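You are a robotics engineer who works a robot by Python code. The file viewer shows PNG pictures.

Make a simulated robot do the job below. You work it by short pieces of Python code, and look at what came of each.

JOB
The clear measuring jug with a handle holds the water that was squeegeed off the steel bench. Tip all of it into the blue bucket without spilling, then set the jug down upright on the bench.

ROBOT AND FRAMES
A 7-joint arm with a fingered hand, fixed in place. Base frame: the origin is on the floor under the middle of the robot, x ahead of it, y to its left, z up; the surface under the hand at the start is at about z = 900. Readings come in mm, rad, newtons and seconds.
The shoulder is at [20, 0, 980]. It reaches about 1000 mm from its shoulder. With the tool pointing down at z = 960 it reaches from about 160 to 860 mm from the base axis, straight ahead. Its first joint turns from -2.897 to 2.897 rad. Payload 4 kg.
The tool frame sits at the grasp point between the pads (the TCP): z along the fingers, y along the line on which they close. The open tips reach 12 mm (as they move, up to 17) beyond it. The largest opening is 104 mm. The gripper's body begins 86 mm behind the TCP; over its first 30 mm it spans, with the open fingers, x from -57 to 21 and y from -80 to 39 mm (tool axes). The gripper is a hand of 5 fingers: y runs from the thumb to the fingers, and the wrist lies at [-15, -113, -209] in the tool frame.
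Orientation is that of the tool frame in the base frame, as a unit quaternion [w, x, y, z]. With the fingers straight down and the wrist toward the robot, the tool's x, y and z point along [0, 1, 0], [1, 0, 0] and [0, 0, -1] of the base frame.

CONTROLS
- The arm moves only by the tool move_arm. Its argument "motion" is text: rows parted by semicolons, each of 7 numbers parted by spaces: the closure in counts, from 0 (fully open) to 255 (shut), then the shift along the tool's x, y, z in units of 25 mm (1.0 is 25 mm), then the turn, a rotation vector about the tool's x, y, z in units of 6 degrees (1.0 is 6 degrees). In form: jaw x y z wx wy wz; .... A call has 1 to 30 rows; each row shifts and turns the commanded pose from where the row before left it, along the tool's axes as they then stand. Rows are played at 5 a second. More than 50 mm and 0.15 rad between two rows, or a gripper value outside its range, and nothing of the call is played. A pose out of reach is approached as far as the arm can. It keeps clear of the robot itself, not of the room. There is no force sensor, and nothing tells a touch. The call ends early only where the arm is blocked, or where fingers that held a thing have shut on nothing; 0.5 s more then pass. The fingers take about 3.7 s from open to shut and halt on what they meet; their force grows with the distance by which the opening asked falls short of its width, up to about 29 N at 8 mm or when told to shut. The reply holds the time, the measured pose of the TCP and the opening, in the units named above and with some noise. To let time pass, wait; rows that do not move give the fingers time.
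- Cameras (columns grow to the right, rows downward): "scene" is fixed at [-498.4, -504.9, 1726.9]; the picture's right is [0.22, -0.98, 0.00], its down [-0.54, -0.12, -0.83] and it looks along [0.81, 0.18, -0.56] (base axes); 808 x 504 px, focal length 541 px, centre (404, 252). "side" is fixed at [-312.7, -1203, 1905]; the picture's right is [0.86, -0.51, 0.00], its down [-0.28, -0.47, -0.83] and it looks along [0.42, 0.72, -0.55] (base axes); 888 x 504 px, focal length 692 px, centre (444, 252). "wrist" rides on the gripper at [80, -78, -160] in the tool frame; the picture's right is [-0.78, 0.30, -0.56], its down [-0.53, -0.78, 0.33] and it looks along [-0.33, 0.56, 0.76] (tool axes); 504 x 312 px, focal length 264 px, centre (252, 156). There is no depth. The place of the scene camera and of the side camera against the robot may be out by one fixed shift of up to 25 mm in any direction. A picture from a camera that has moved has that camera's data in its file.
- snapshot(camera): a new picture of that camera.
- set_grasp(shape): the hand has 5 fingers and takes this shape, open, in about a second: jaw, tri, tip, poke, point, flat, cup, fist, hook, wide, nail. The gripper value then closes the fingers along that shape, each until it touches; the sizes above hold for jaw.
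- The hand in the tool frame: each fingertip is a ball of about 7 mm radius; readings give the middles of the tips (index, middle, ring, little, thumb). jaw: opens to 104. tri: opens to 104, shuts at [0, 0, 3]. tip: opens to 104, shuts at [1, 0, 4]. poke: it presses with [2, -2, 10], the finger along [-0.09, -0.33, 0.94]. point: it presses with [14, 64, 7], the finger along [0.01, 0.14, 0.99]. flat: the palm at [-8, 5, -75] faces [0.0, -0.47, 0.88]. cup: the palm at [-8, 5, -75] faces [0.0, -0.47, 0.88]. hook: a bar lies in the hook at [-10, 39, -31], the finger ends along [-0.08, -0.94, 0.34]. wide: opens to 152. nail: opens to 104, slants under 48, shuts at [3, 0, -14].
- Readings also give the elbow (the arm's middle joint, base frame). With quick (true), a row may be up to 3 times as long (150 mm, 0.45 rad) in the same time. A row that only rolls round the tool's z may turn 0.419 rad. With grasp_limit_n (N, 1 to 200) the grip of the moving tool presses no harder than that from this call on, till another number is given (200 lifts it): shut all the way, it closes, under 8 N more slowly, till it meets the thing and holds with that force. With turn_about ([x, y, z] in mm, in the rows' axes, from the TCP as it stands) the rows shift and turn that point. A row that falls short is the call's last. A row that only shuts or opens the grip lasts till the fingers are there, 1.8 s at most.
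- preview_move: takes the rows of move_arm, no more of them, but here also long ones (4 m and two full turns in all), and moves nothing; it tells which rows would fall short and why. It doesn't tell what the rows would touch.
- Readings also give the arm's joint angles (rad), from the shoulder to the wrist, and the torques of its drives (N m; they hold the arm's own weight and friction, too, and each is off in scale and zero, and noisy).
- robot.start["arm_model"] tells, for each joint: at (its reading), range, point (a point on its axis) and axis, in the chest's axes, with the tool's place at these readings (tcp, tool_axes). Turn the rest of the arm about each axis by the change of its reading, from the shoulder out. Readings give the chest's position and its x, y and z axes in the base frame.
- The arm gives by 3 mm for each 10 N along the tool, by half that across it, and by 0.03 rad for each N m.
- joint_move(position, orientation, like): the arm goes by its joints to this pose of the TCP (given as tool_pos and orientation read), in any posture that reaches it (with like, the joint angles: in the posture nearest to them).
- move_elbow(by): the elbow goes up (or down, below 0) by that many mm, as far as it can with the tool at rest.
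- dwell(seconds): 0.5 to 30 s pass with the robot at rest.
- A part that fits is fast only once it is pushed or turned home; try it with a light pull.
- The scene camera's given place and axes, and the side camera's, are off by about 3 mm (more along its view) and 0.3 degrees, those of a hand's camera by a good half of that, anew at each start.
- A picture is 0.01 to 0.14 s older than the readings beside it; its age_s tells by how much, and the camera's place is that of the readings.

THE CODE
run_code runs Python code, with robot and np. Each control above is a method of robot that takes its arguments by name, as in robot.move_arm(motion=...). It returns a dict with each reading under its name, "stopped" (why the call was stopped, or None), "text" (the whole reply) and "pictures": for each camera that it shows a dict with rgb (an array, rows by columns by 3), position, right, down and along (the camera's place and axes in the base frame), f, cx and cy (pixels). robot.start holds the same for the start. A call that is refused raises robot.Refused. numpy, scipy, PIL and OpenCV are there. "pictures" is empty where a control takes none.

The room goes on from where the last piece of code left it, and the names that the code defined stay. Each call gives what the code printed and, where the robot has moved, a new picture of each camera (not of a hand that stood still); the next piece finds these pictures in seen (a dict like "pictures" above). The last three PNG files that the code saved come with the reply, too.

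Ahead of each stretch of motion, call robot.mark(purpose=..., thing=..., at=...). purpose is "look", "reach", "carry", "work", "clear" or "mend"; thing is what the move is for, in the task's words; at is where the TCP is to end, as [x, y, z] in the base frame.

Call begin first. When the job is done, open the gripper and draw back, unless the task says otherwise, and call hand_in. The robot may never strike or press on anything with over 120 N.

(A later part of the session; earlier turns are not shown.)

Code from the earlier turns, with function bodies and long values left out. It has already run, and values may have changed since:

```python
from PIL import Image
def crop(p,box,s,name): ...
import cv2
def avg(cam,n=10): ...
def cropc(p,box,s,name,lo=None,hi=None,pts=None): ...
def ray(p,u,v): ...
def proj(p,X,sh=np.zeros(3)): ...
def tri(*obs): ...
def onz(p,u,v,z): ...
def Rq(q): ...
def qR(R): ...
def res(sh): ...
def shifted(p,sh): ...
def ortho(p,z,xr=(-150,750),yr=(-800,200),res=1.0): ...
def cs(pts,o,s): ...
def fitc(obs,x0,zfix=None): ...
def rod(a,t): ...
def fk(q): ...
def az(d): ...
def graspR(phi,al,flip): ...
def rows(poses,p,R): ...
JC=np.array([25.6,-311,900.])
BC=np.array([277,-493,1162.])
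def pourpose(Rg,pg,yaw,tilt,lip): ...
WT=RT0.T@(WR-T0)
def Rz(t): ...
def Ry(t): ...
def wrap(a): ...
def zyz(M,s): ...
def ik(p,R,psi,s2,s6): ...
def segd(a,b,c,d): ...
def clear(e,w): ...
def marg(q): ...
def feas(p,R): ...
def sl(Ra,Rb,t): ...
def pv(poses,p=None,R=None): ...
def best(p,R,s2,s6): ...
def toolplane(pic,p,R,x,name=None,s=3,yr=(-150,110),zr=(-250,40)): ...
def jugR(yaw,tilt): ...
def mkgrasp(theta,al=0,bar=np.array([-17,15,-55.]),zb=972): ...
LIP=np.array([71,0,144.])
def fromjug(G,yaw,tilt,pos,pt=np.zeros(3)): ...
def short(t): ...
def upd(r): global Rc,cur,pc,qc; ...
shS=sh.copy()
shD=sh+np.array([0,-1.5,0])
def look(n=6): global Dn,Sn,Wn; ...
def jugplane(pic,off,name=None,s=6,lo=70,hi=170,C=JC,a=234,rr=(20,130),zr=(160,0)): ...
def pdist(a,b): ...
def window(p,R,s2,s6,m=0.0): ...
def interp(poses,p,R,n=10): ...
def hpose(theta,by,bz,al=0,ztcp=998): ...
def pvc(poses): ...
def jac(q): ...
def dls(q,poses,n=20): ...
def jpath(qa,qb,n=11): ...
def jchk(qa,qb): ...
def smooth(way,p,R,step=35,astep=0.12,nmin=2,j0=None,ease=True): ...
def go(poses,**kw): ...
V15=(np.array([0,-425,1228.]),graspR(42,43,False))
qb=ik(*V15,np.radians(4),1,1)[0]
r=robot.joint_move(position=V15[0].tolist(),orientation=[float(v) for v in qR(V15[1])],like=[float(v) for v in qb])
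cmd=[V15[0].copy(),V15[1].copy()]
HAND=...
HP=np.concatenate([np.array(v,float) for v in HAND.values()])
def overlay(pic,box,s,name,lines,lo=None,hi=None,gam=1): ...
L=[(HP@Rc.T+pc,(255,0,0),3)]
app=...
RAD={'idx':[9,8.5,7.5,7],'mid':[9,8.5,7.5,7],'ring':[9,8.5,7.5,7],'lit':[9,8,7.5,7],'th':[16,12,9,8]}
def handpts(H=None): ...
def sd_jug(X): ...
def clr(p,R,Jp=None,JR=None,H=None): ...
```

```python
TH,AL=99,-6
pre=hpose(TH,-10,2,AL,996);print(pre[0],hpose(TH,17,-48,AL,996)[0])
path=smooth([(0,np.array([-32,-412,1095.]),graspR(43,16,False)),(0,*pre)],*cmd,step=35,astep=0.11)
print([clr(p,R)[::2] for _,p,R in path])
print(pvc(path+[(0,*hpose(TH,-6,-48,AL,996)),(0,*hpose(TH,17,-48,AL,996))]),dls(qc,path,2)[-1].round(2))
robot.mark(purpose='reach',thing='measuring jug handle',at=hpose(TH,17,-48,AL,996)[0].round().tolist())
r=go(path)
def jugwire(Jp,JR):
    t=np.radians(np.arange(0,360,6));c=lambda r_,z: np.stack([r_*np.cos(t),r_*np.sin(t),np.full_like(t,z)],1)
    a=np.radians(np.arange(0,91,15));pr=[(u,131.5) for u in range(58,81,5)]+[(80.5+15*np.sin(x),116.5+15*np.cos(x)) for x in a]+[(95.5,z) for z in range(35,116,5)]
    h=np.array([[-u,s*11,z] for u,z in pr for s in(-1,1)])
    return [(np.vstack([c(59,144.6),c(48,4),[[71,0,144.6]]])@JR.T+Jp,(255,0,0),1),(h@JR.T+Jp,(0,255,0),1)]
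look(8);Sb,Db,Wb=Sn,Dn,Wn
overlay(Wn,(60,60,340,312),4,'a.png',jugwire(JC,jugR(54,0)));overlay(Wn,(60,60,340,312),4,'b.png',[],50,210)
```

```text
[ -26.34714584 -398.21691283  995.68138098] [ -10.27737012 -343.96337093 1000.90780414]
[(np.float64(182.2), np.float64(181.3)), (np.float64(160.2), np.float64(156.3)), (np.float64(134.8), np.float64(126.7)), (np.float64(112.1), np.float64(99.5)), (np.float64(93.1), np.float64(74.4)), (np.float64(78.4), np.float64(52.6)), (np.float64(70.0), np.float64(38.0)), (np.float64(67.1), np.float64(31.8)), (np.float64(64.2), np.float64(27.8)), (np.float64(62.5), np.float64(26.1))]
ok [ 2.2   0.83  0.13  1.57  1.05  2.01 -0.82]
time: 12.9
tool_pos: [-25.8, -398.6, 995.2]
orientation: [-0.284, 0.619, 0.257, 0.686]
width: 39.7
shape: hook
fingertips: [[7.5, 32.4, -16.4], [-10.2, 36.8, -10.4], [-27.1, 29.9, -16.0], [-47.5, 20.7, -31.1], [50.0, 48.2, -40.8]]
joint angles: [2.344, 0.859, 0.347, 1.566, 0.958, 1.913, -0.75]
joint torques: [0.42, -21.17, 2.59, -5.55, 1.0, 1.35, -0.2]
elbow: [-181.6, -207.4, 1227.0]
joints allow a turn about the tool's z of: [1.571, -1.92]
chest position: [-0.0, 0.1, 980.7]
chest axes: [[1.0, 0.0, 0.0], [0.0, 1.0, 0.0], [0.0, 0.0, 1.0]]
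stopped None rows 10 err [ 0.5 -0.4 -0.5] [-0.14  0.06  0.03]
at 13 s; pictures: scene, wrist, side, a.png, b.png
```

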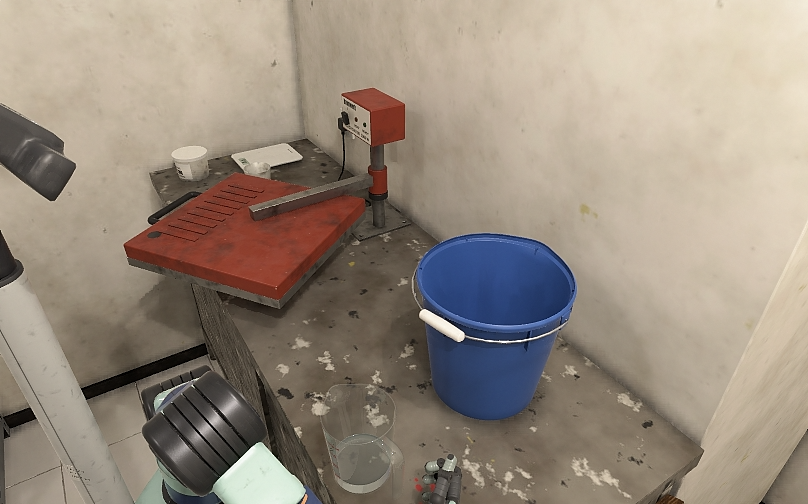

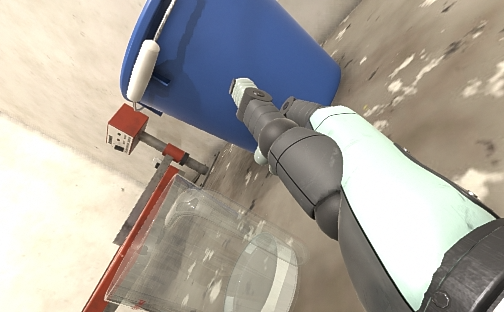

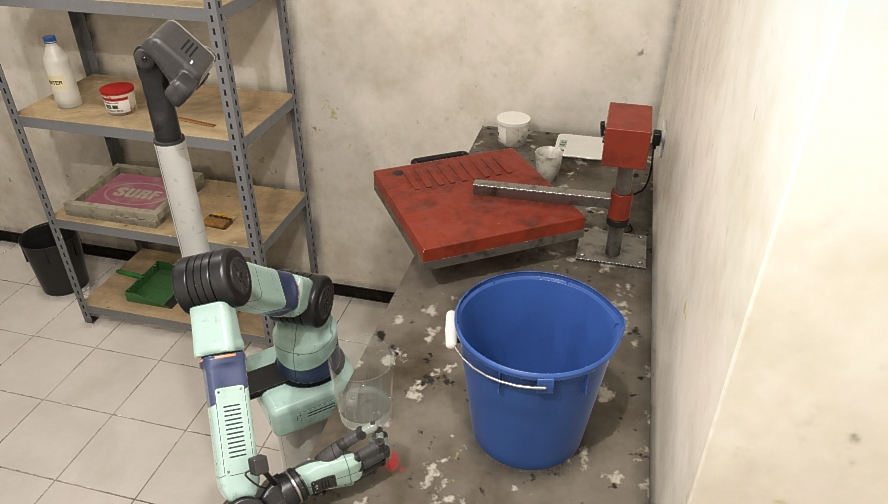

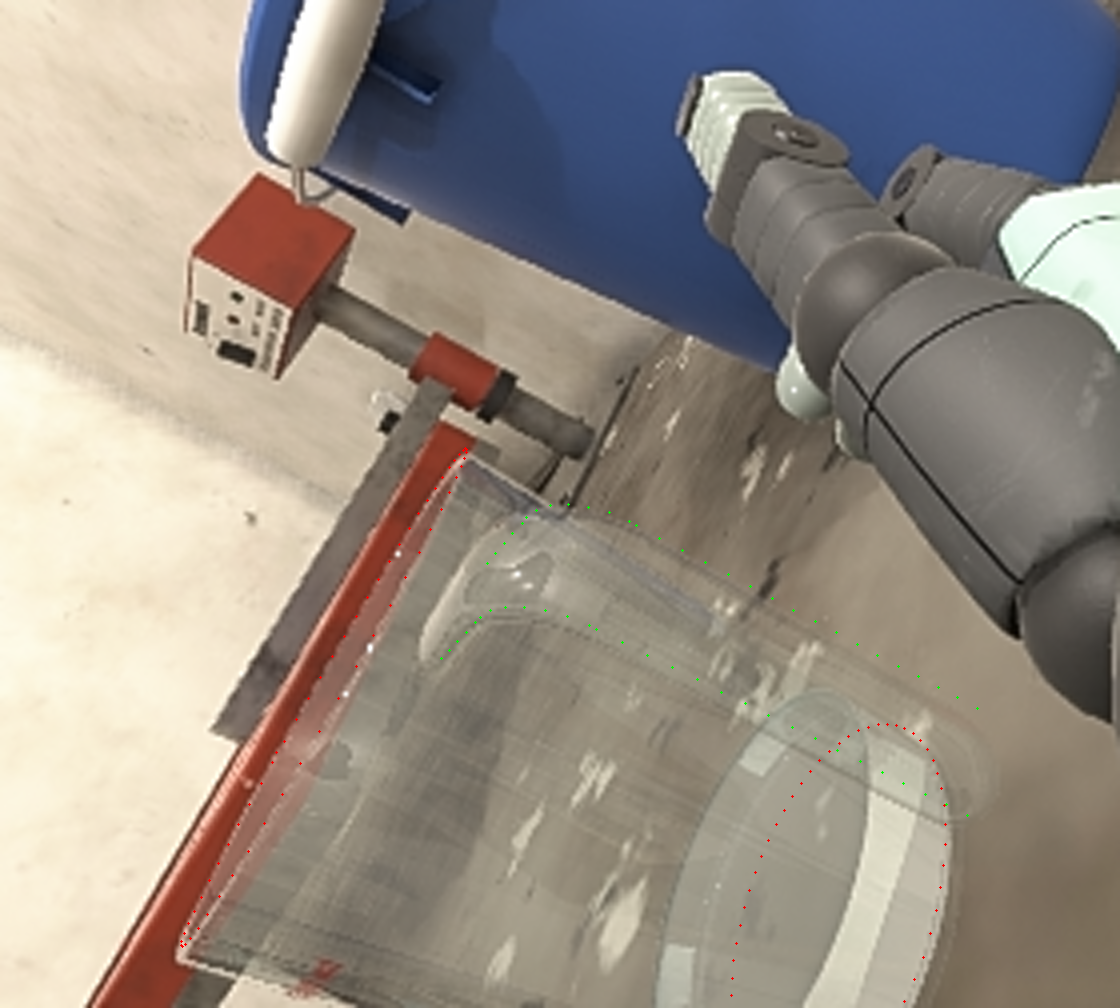

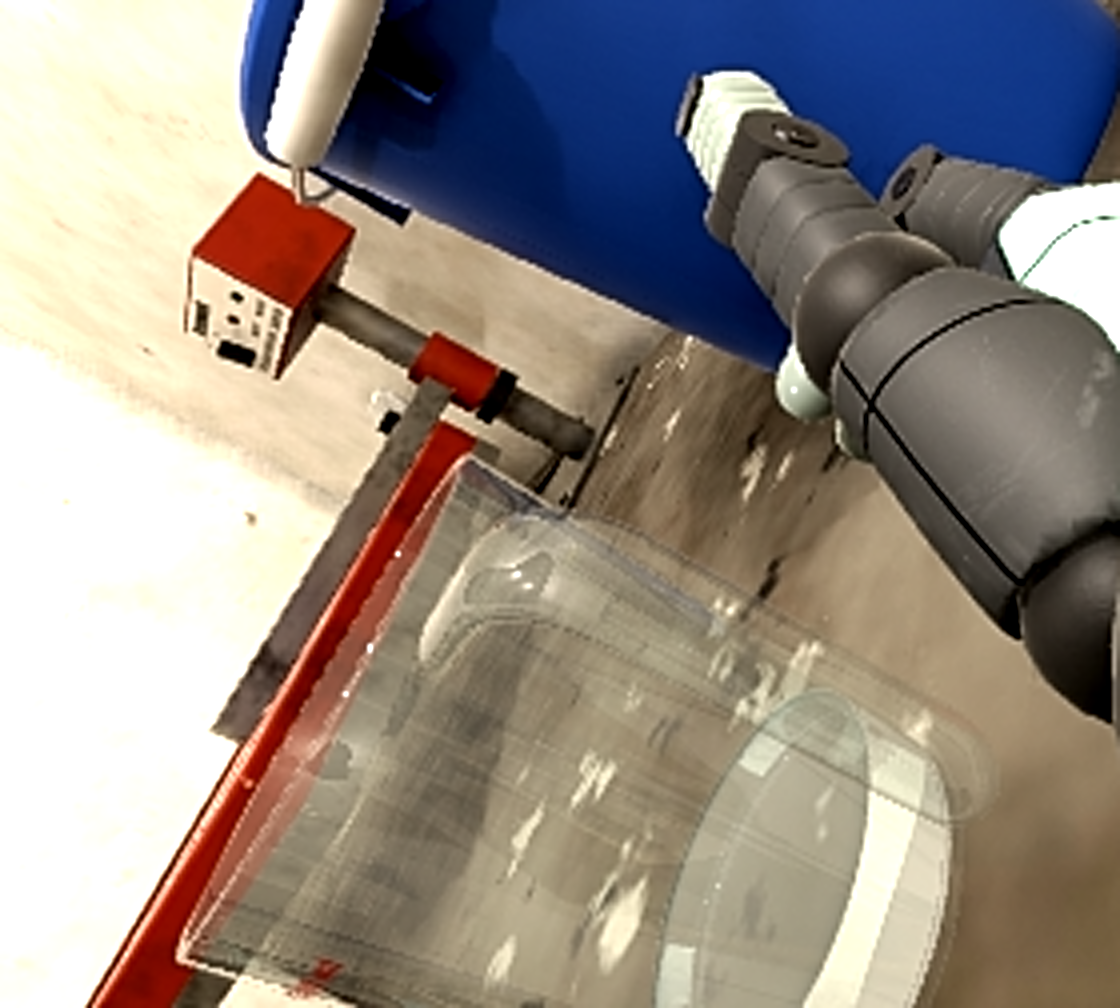

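```python
L=[(HP@Rc.T+pc,(255,0,0),3)]
overlay(Dn,(295,400,405,504),9,'a.png',L,gam=.7);overlay(Sn,(370,430,480,504),9,'b.png',L,gam=.7)
```

```text
at 13 s; pictures: a.png, b.png
```

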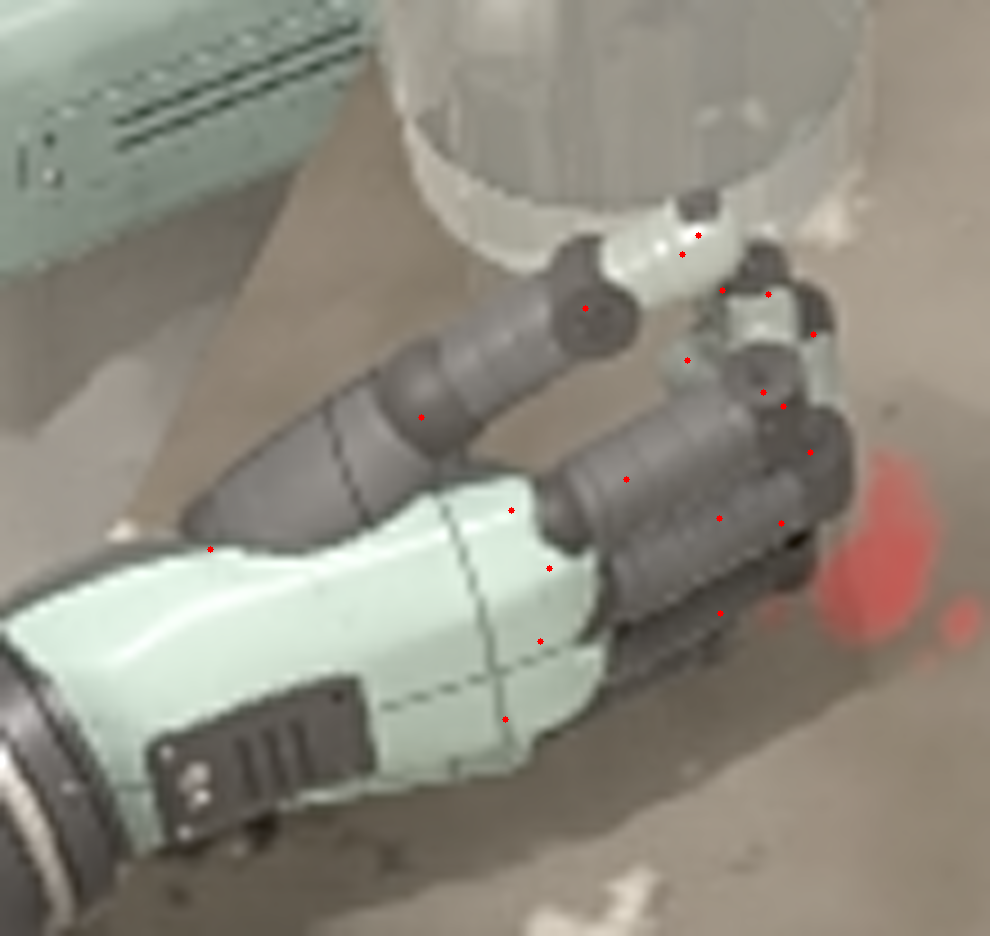

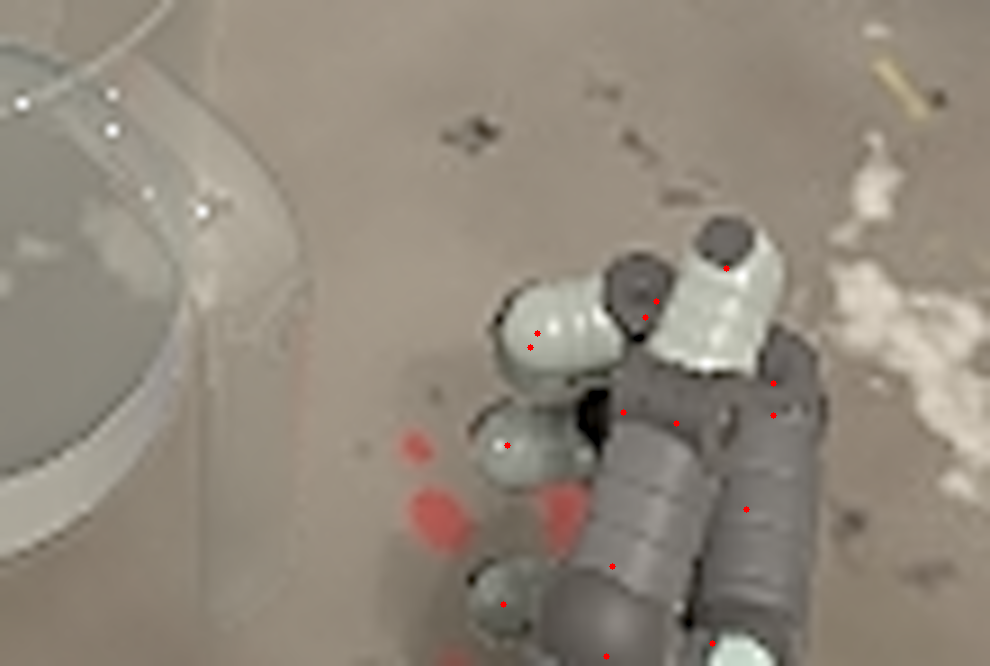

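```python
JC0=JC.copy();JC=JC0+[-0.8,1.4,0];HB=JC-az(54)*95.5;shS=shS+[-0.8,1.4,0];shD=shD+[-0.8,1.4,0]
path=smooth([(0,*hpose(TH,-7,-36,AL,996)),(0,*hpose(TH,1,-47,AL,996)),(0,*hpose(TH,18,-48,AL,996))],*cmd,step=10)
print([tuple(map(float,clr(p,R)[::2])) for _,p,R in path])
r=go(path)
def views(Jp=None,JR=None,n=6):
    look(n);L=[] if Jp is None else jugwire(Jp,JR)
    overlay(Dn,(290,325,440,475),6,'a.png',L,gam=.8);overlay(Sn,(300,370,460,504),6,'b.png',L,gam=.8);overlay(Wn,(60,0,420,312),3,'c.png',L)
views(JC,jugR(54,0))
```

```text
[(60.8, 26.3), (54.7, 21.8), (46.7, 17.0), (38.0, 13.3), (28.7, 10.5), (19.1, 9.7), (10.3, 7.1), (6.2, 5.4), (5.1, 5.4)]
time: 15.1
tool_pos: [-11.8, -342.8, 1000.1]
orientation: [-0.283, 0.62, 0.257, 0.685]
width: 39.7
shape: hook
fingertips: [[7.5, 32.4, -16.4], [-10.2, 36.8, -10.4], [-27.1, 29.9, -16.0], [-47.5, 20.7, -31.1], [50.0, 48.2, -40.8]]
joint angles: [2.391, 0.749, 0.333, 1.765, 0.927, 1.901, -0.852]
joint torques: [0.92, -19.6, 2.24, -5.49, 0.89, 1.74, -0.15]
elbow: [-167.8, -176.1, 1258.6]
joints allow a turn about the tool's z of: [1.745, -2.094]
chest position: [-0.0, 0.1, 980.7]
chest axes: [[1.0, 0.0, 0.0], [0.0, 1.0, 0.0], [0.0, 0.0, 1.0]]
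stopped None rows 9 err [-0.  -0.9 -0.8] [-0.28  0.18 -0.04]
at 15 s; pictures: scene, wrist, side, a.png, b.png, c.png
```

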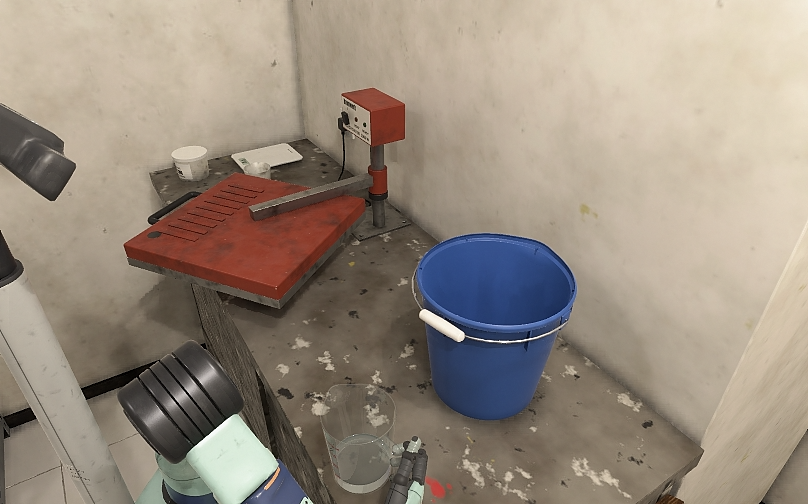

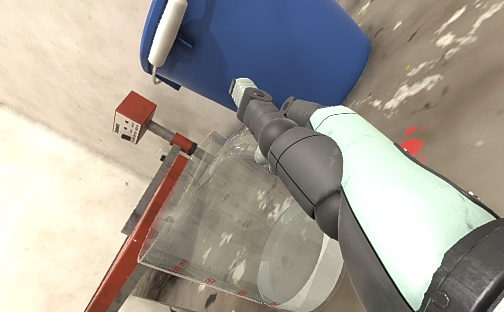

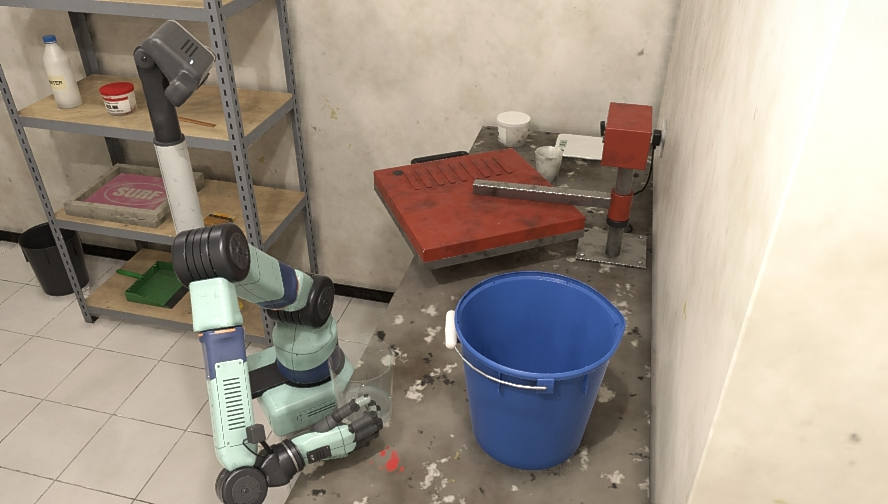

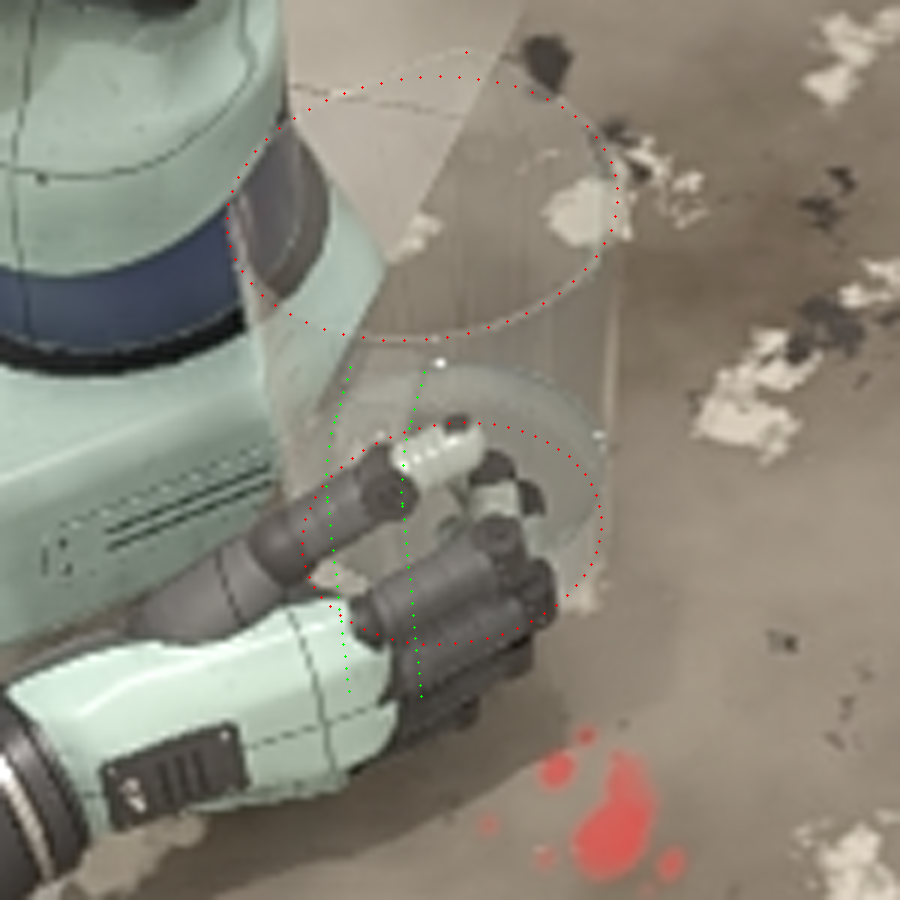

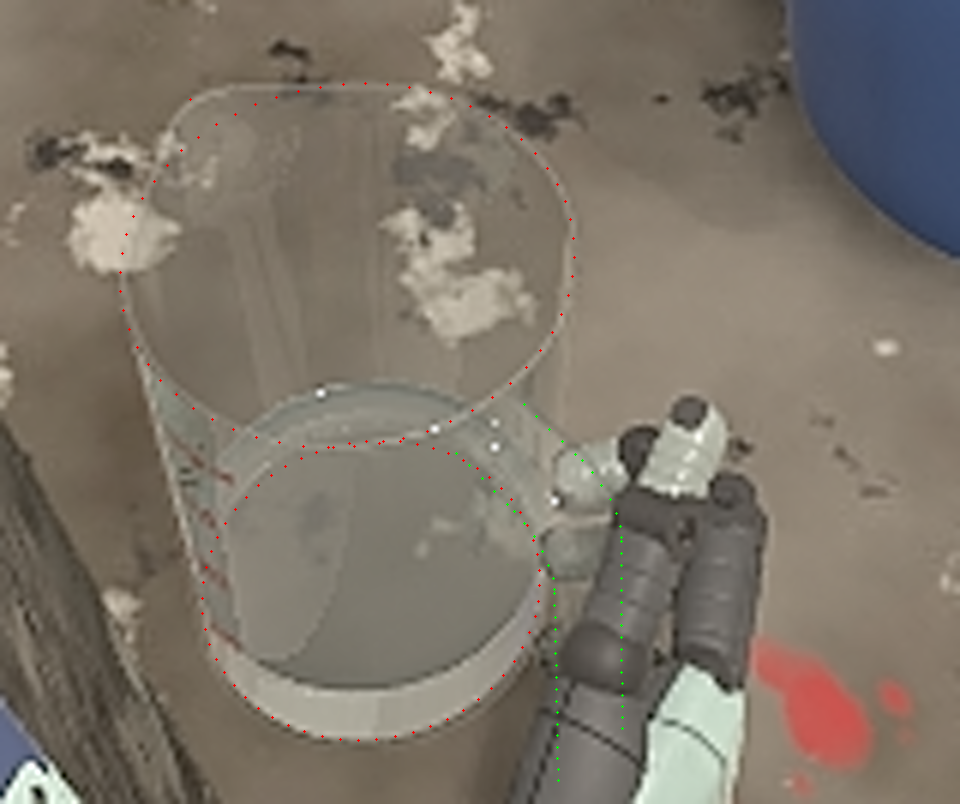

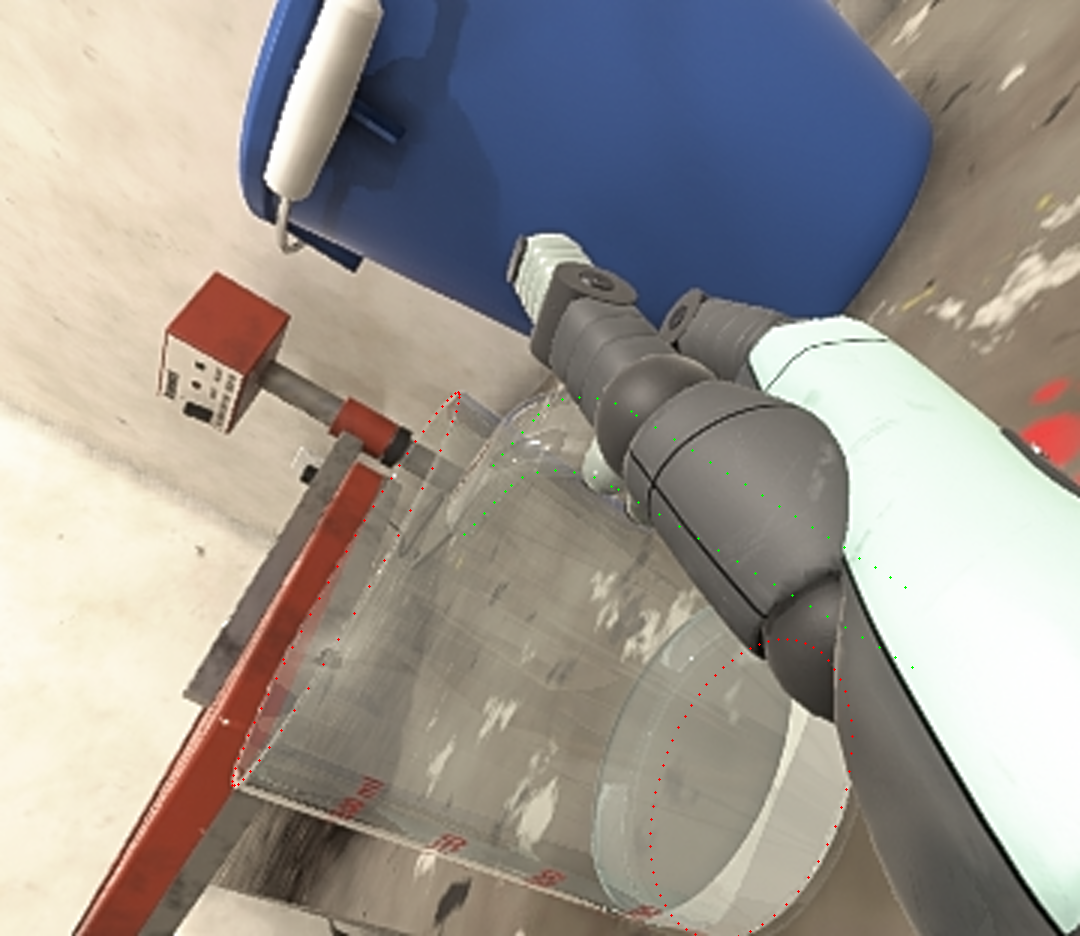

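```python
r=go([(70,cmd[0],cmd[1])])
views(JC,jugR(54,0))
```

```text
time: 16.4
tool_pos: [-11.7, -342.7, 1000.2]
orientation: [-0.285, 0.619, 0.257, 0.686]
width: 27.0
shape: hook
fingertips: [[6.9, 17.3, -25.5], [-9.0, 19.4, -20.8], [-27.7, 13.7, -25.9], [-44.6, 9.1, -39.0], [42.5, 51.4, -43.0]]
joint angles: [2.389, 0.749, 0.333, 1.763, 0.925, 1.902, -0.852]
joint torques: [0.77, -19.2, 2.29, -5.21, 0.94, 1.6, -0.15]
elbow: [-167.8, -176.1, 1258.6]
joints allow a turn about the tool's z of: [1.745, -2.094]
chest position: [-0.0, 0.1, 980.7]
chest axes: [[1.0, 0.0, 0.0], [0.0, 1.0, 0.0], [0.0, 0.0, 1.0]]
stopped None rows 1 err [ 0.1 -0.8 -0.7] [-0.07  0.09  0.11]
at 16 s; pictures: scene, wrist, side, a.png, b.png, c.png
```

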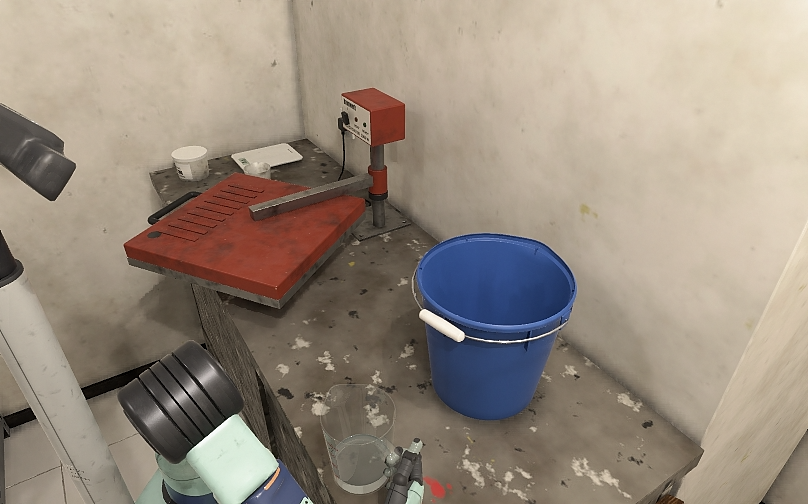

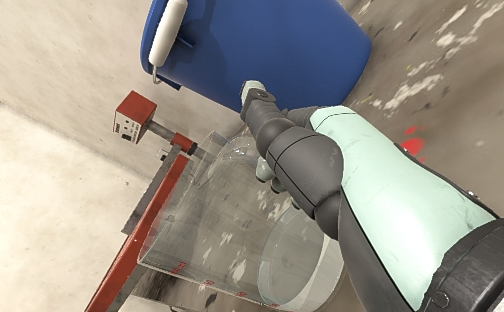

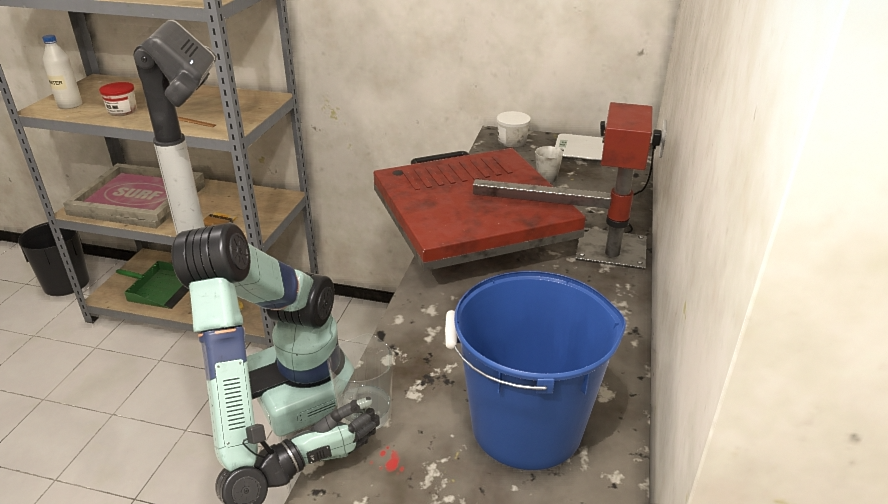

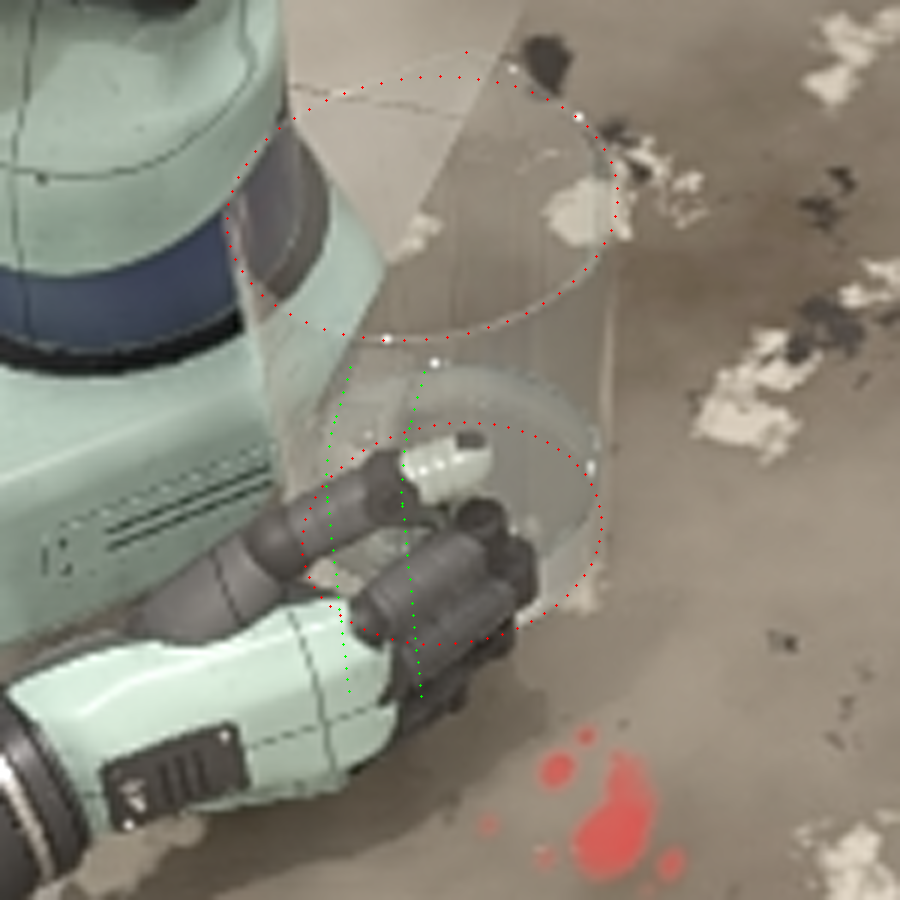

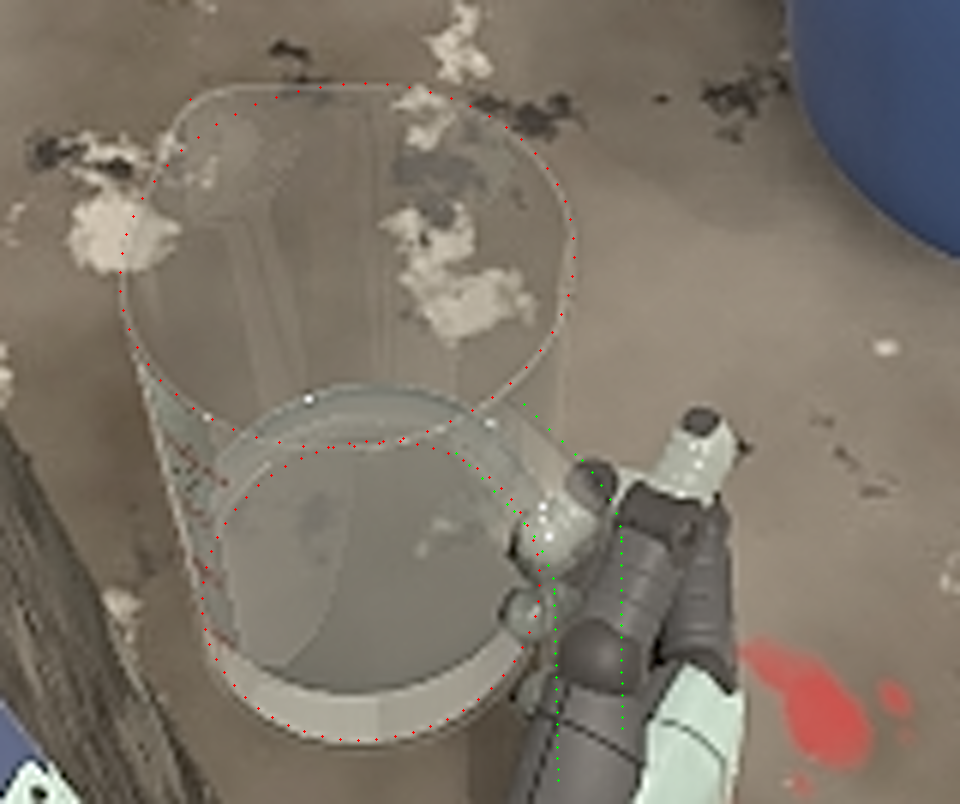

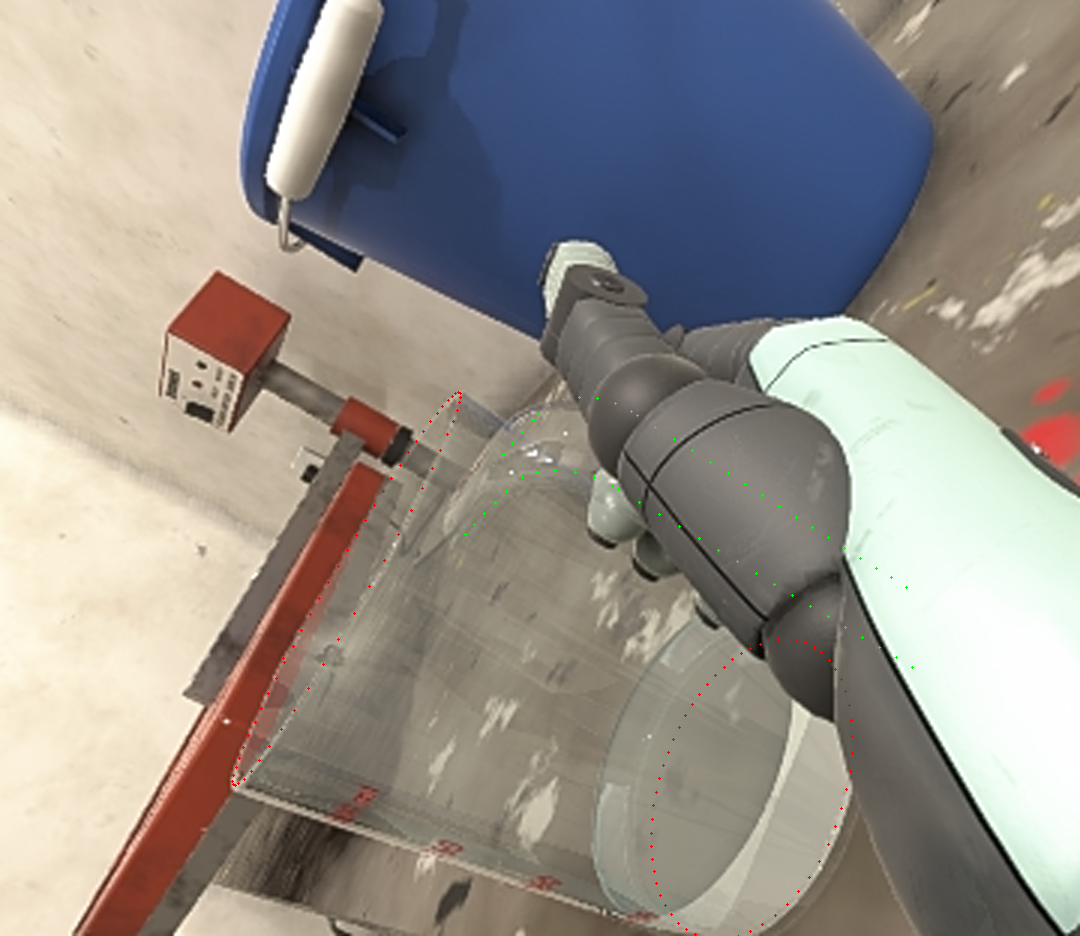

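```python
path=[(j,cmd[0]+az(45)*a+az(-45)*b,cmd[1]) for j,a,b in [(86,1.5,2),(102,3,4),(118,4.5,6),(135,6,8)]]
r=go(path)
views(JC,jugR(54,0))
```

```text
time: 17.8
tool_pos: [-2.4, -343.9, 1000.7]
orientation: [-0.284, 0.62, 0.256, 0.685]
width: 20.0
shape: hook
fingertips: [[6.8, 10.7, -33.4], [-10.4, 11.4, -29.1], [-26.3, 6.9, -34.5], [-44.7, 5.5, -43.4], [40.2, 52.4, -43.0]]
joint angles: [2.377, 0.744, 0.339, 1.775, 0.939, 1.883, -0.852]
joint torques: [0.72, -19.46, 2.37, -4.89, 1.05, 1.6, -0.15]
elbow: [-166.7, -178.6, 1259.6]
joints allow a turn about the tool's z of: [1.745, -2.094]
chest position: [-0.0, 0.1, 980.7]
chest axes: [[1.0, 0.0, 0.0], [0.0, 1.0, 0.0], [0.0, 0.0, 1.0]]
stopped None rows 4 err [-0.5 -0.6 -0.2] [-0.13  0.24 -0.04]
at 18 s; pictures: scene, wrist, side, a.png, b.png, c.png
```

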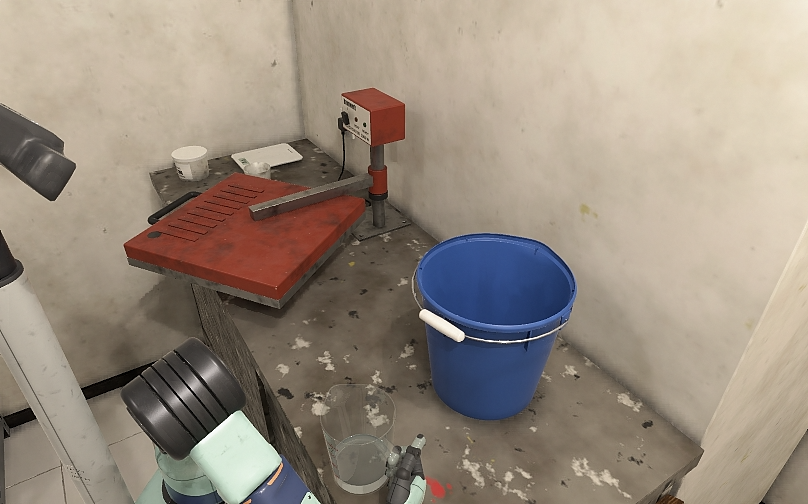

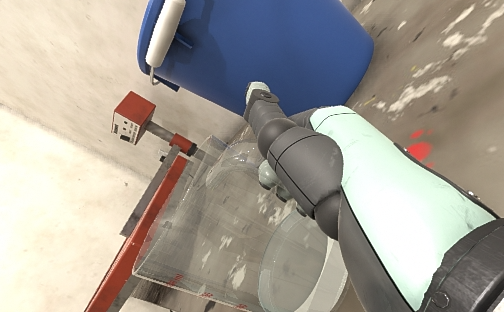

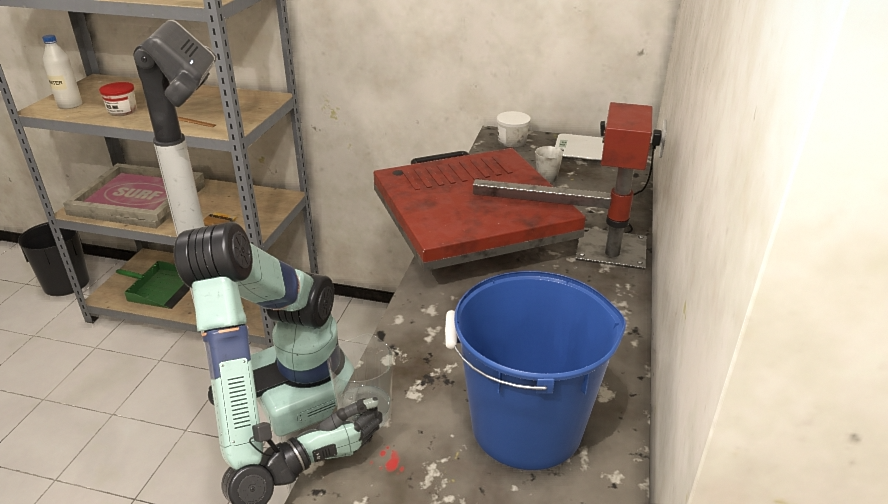

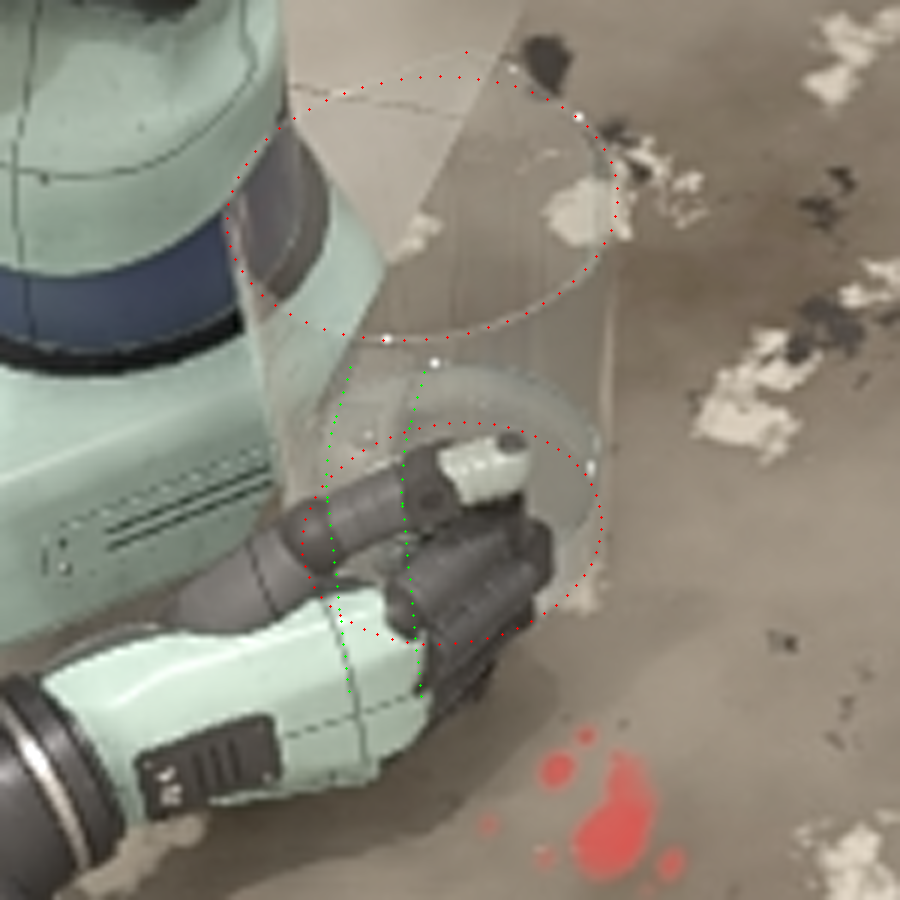

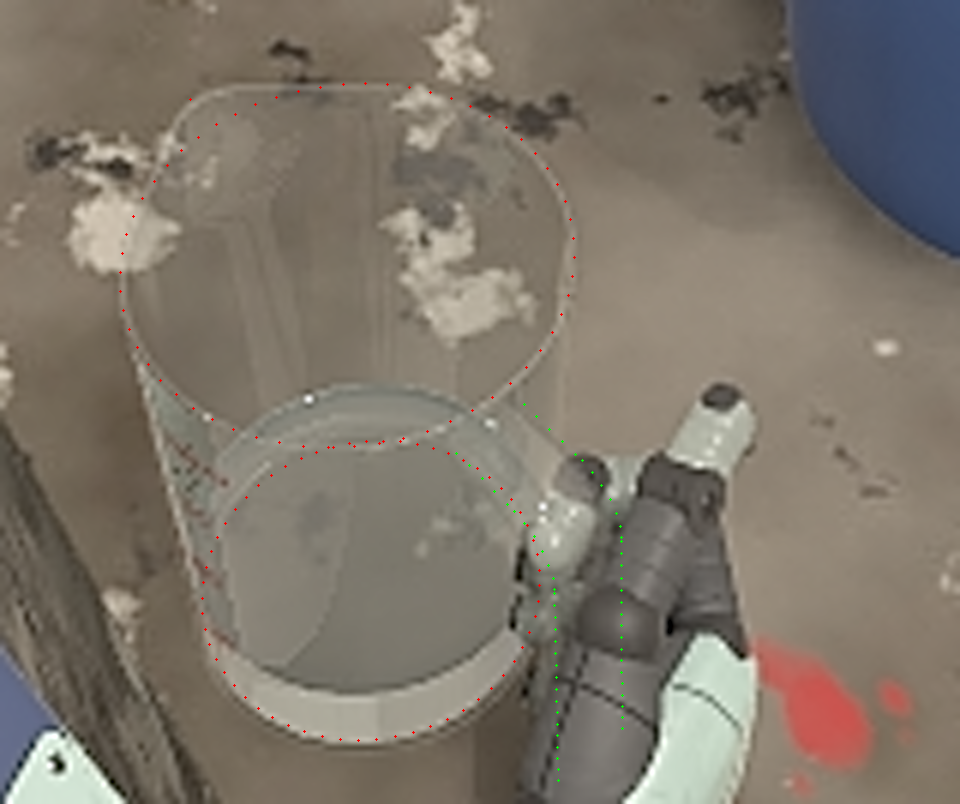

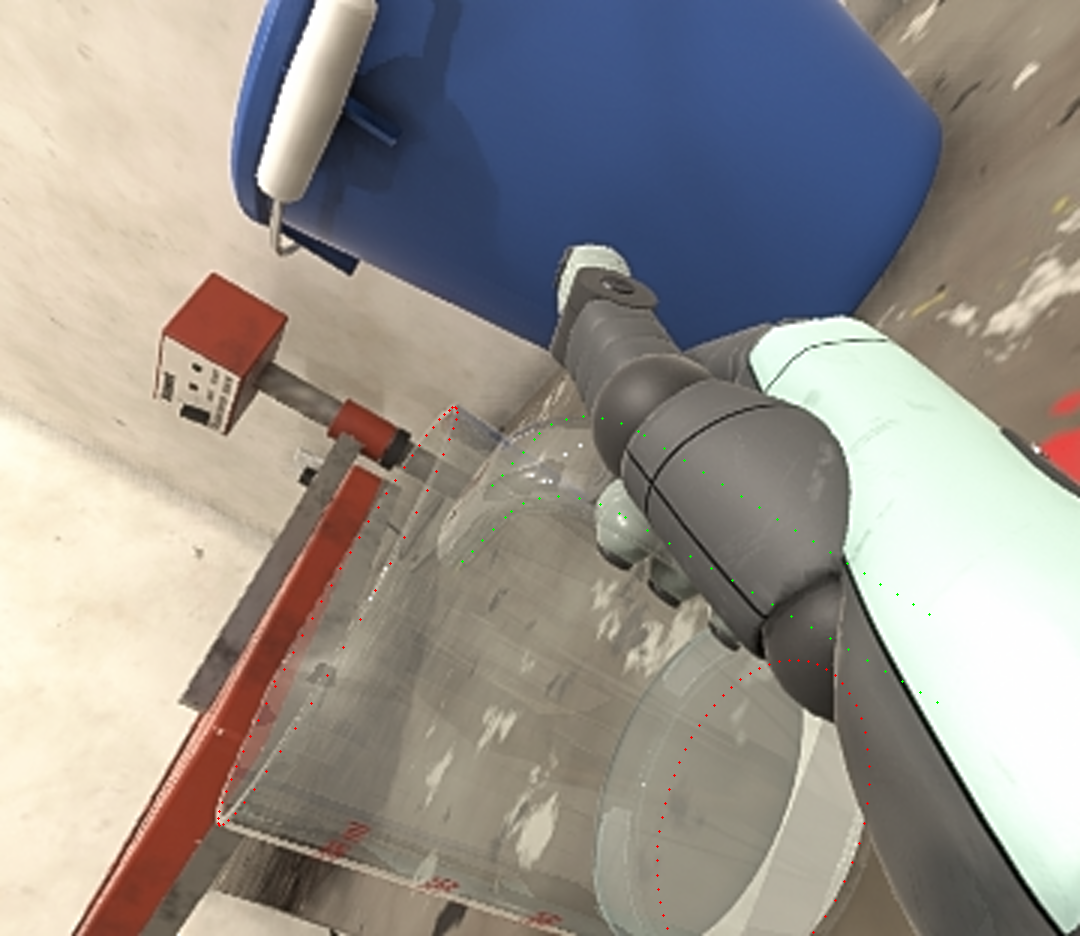

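```python
HAND['th']=[[10,-30,-97],[29,4,-73],[40,31,-54],[40.2,52.4,-43]]
Jp=JC+[-1.0,0.2,0];JR=jugR(52.8,0);HBn=Jp-az(52.8)*95.5
print('handle in tool',[(Rc.T@(HBn+[0,0,z]-pc)).round(1) for z in (40,76,116)])
def parts(p,R):
    P_,r_,n_=handpts();b,h=sd_jug((P_@R.T+p-Jp)@JR);h=h-r_;n_=np.array(n_)
    return {k:round(float(h[n_==k].min()),1) for k in ('th0','th1','palm')}
print(parts(pc,Rc))
HB=HBn
for th,al,by,bz in [(105,-6,8,-60),(110,-6,8,-62),(110,-10,8,-62),(115,-10,8,-66),(115,-14,8,-66),(115,-14,8,-70)]:
    P_=hpose(th,by,bz,al,996);print(th,al,by,bz,parts(*P_),(P_[0]+P_[1]@WT).round(0),short(pv([(255,*P_)],*cmd)))
```

```text
handle in tool [array([-55.2,   7.2, -57.5]), array([-19.4,   7.2, -53.9]), array([ 20.4,   7.1, -49.9])]
{'th0': 6.6, 'th1': 3.1, 'palm': 15.1}
105 -6 8 -60 {'th0': 0.4, 'th1': -1.1, 'palm': 9.7} [-226. -385.  965.] ok
110 -6 8 -62 {'th0': -2.1, 'th1': -2.4, 'palm': 8.5} [-224. -367.  966.] ok
110 -10 8 -62 {'th0': 0.8, 'th1': 0.4, 'palm': 6.5} [-223. -366.  955.] ok
115 -10 8 -66 {'th0': -3.4, 'th1': -3.4, 'palm': 3.5} [-217. -348.  956.] ok
115 -14 8 -66 {'th0': -0.5, 'th1': -0.6, 'palm': 1.6} [-215. -347.  946.] ok
115 -14 8 -70 {'th0': -4.1, 'th1': -4.1, 'palm': -1.6} [-212. -345.  947.] ok
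at 18 s; pictures: scene, wrist, side
```

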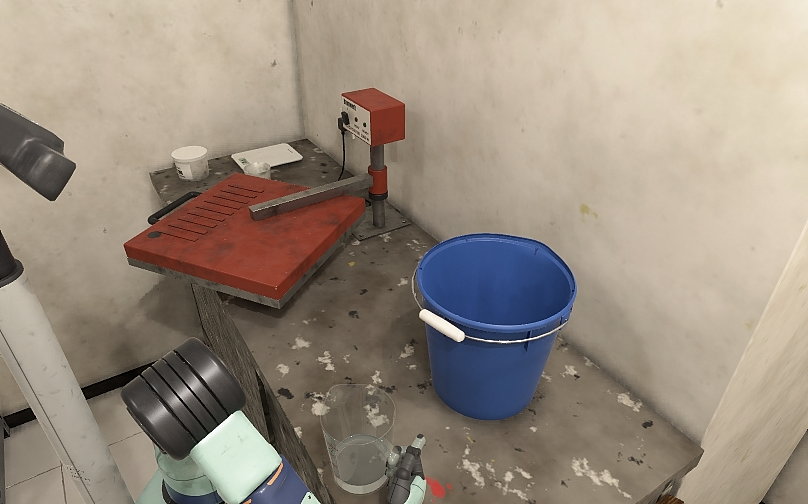

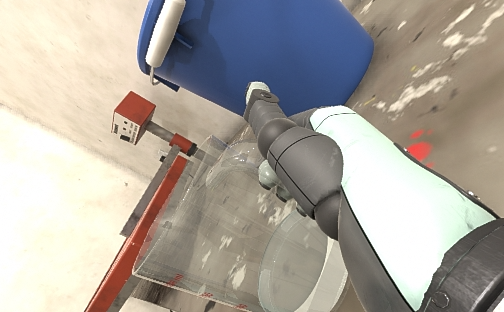

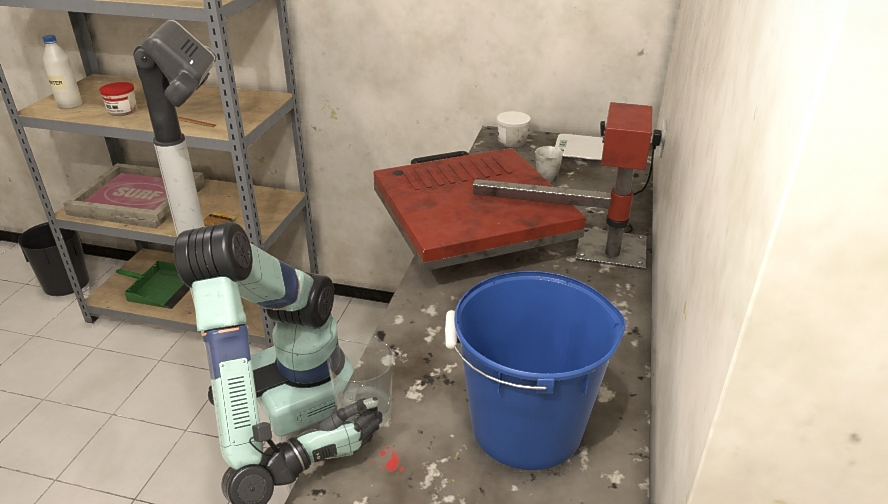

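```python
tgt=hpose(108,8.5,-62,-10,996)
path=[(j,cmd[0]+(tgt[0]-cmd[0])*t,sl(cmd[1],tgt[1],t)) for j,t in [(150,.25),(166,.5),(182,.75),(198,1)]]
r=go(path)
views(JC,jugR(54,0))
```

```text
time: 19.3
tool_pos: [6.9, -345.0, 1005.1]
orientation: [-0.236, 0.612, 0.199, 0.728]
width: 11.8
shape: hook
fingertips: [[7.0, 5.1, -44.0], [-9.8, 6.0, -39.0], [-25.9, 2.0, -42.7], [-44.0, 1.5, -48.9], [38.9, 53.3, -42.9]]
joint angles: [2.414, 0.71, 0.326, 1.887, 1.065, 1.826, -0.86]
joint torques: [0.78, -18.53, 2.32, -4.01, 0.91, 1.59, -0.14]
elbow: [-165.0, -167.1, 1268.1]
joints allow a turn about the tool's z of: [1.92, -2.443]
chest position: [-0.0, 0.1, 980.7]
chest axes: [[1.0, 0.0, 0.0], [0.0, 1.0, 0.0], [0.0, 0.0, 1.0]]
stopped None rows 4 err [-0.8 -0.3 -1.4] [-0.11  0.07 -0.03]
at 19 s; pictures: scene, wrist, side, a.png, b.png, c.png
```

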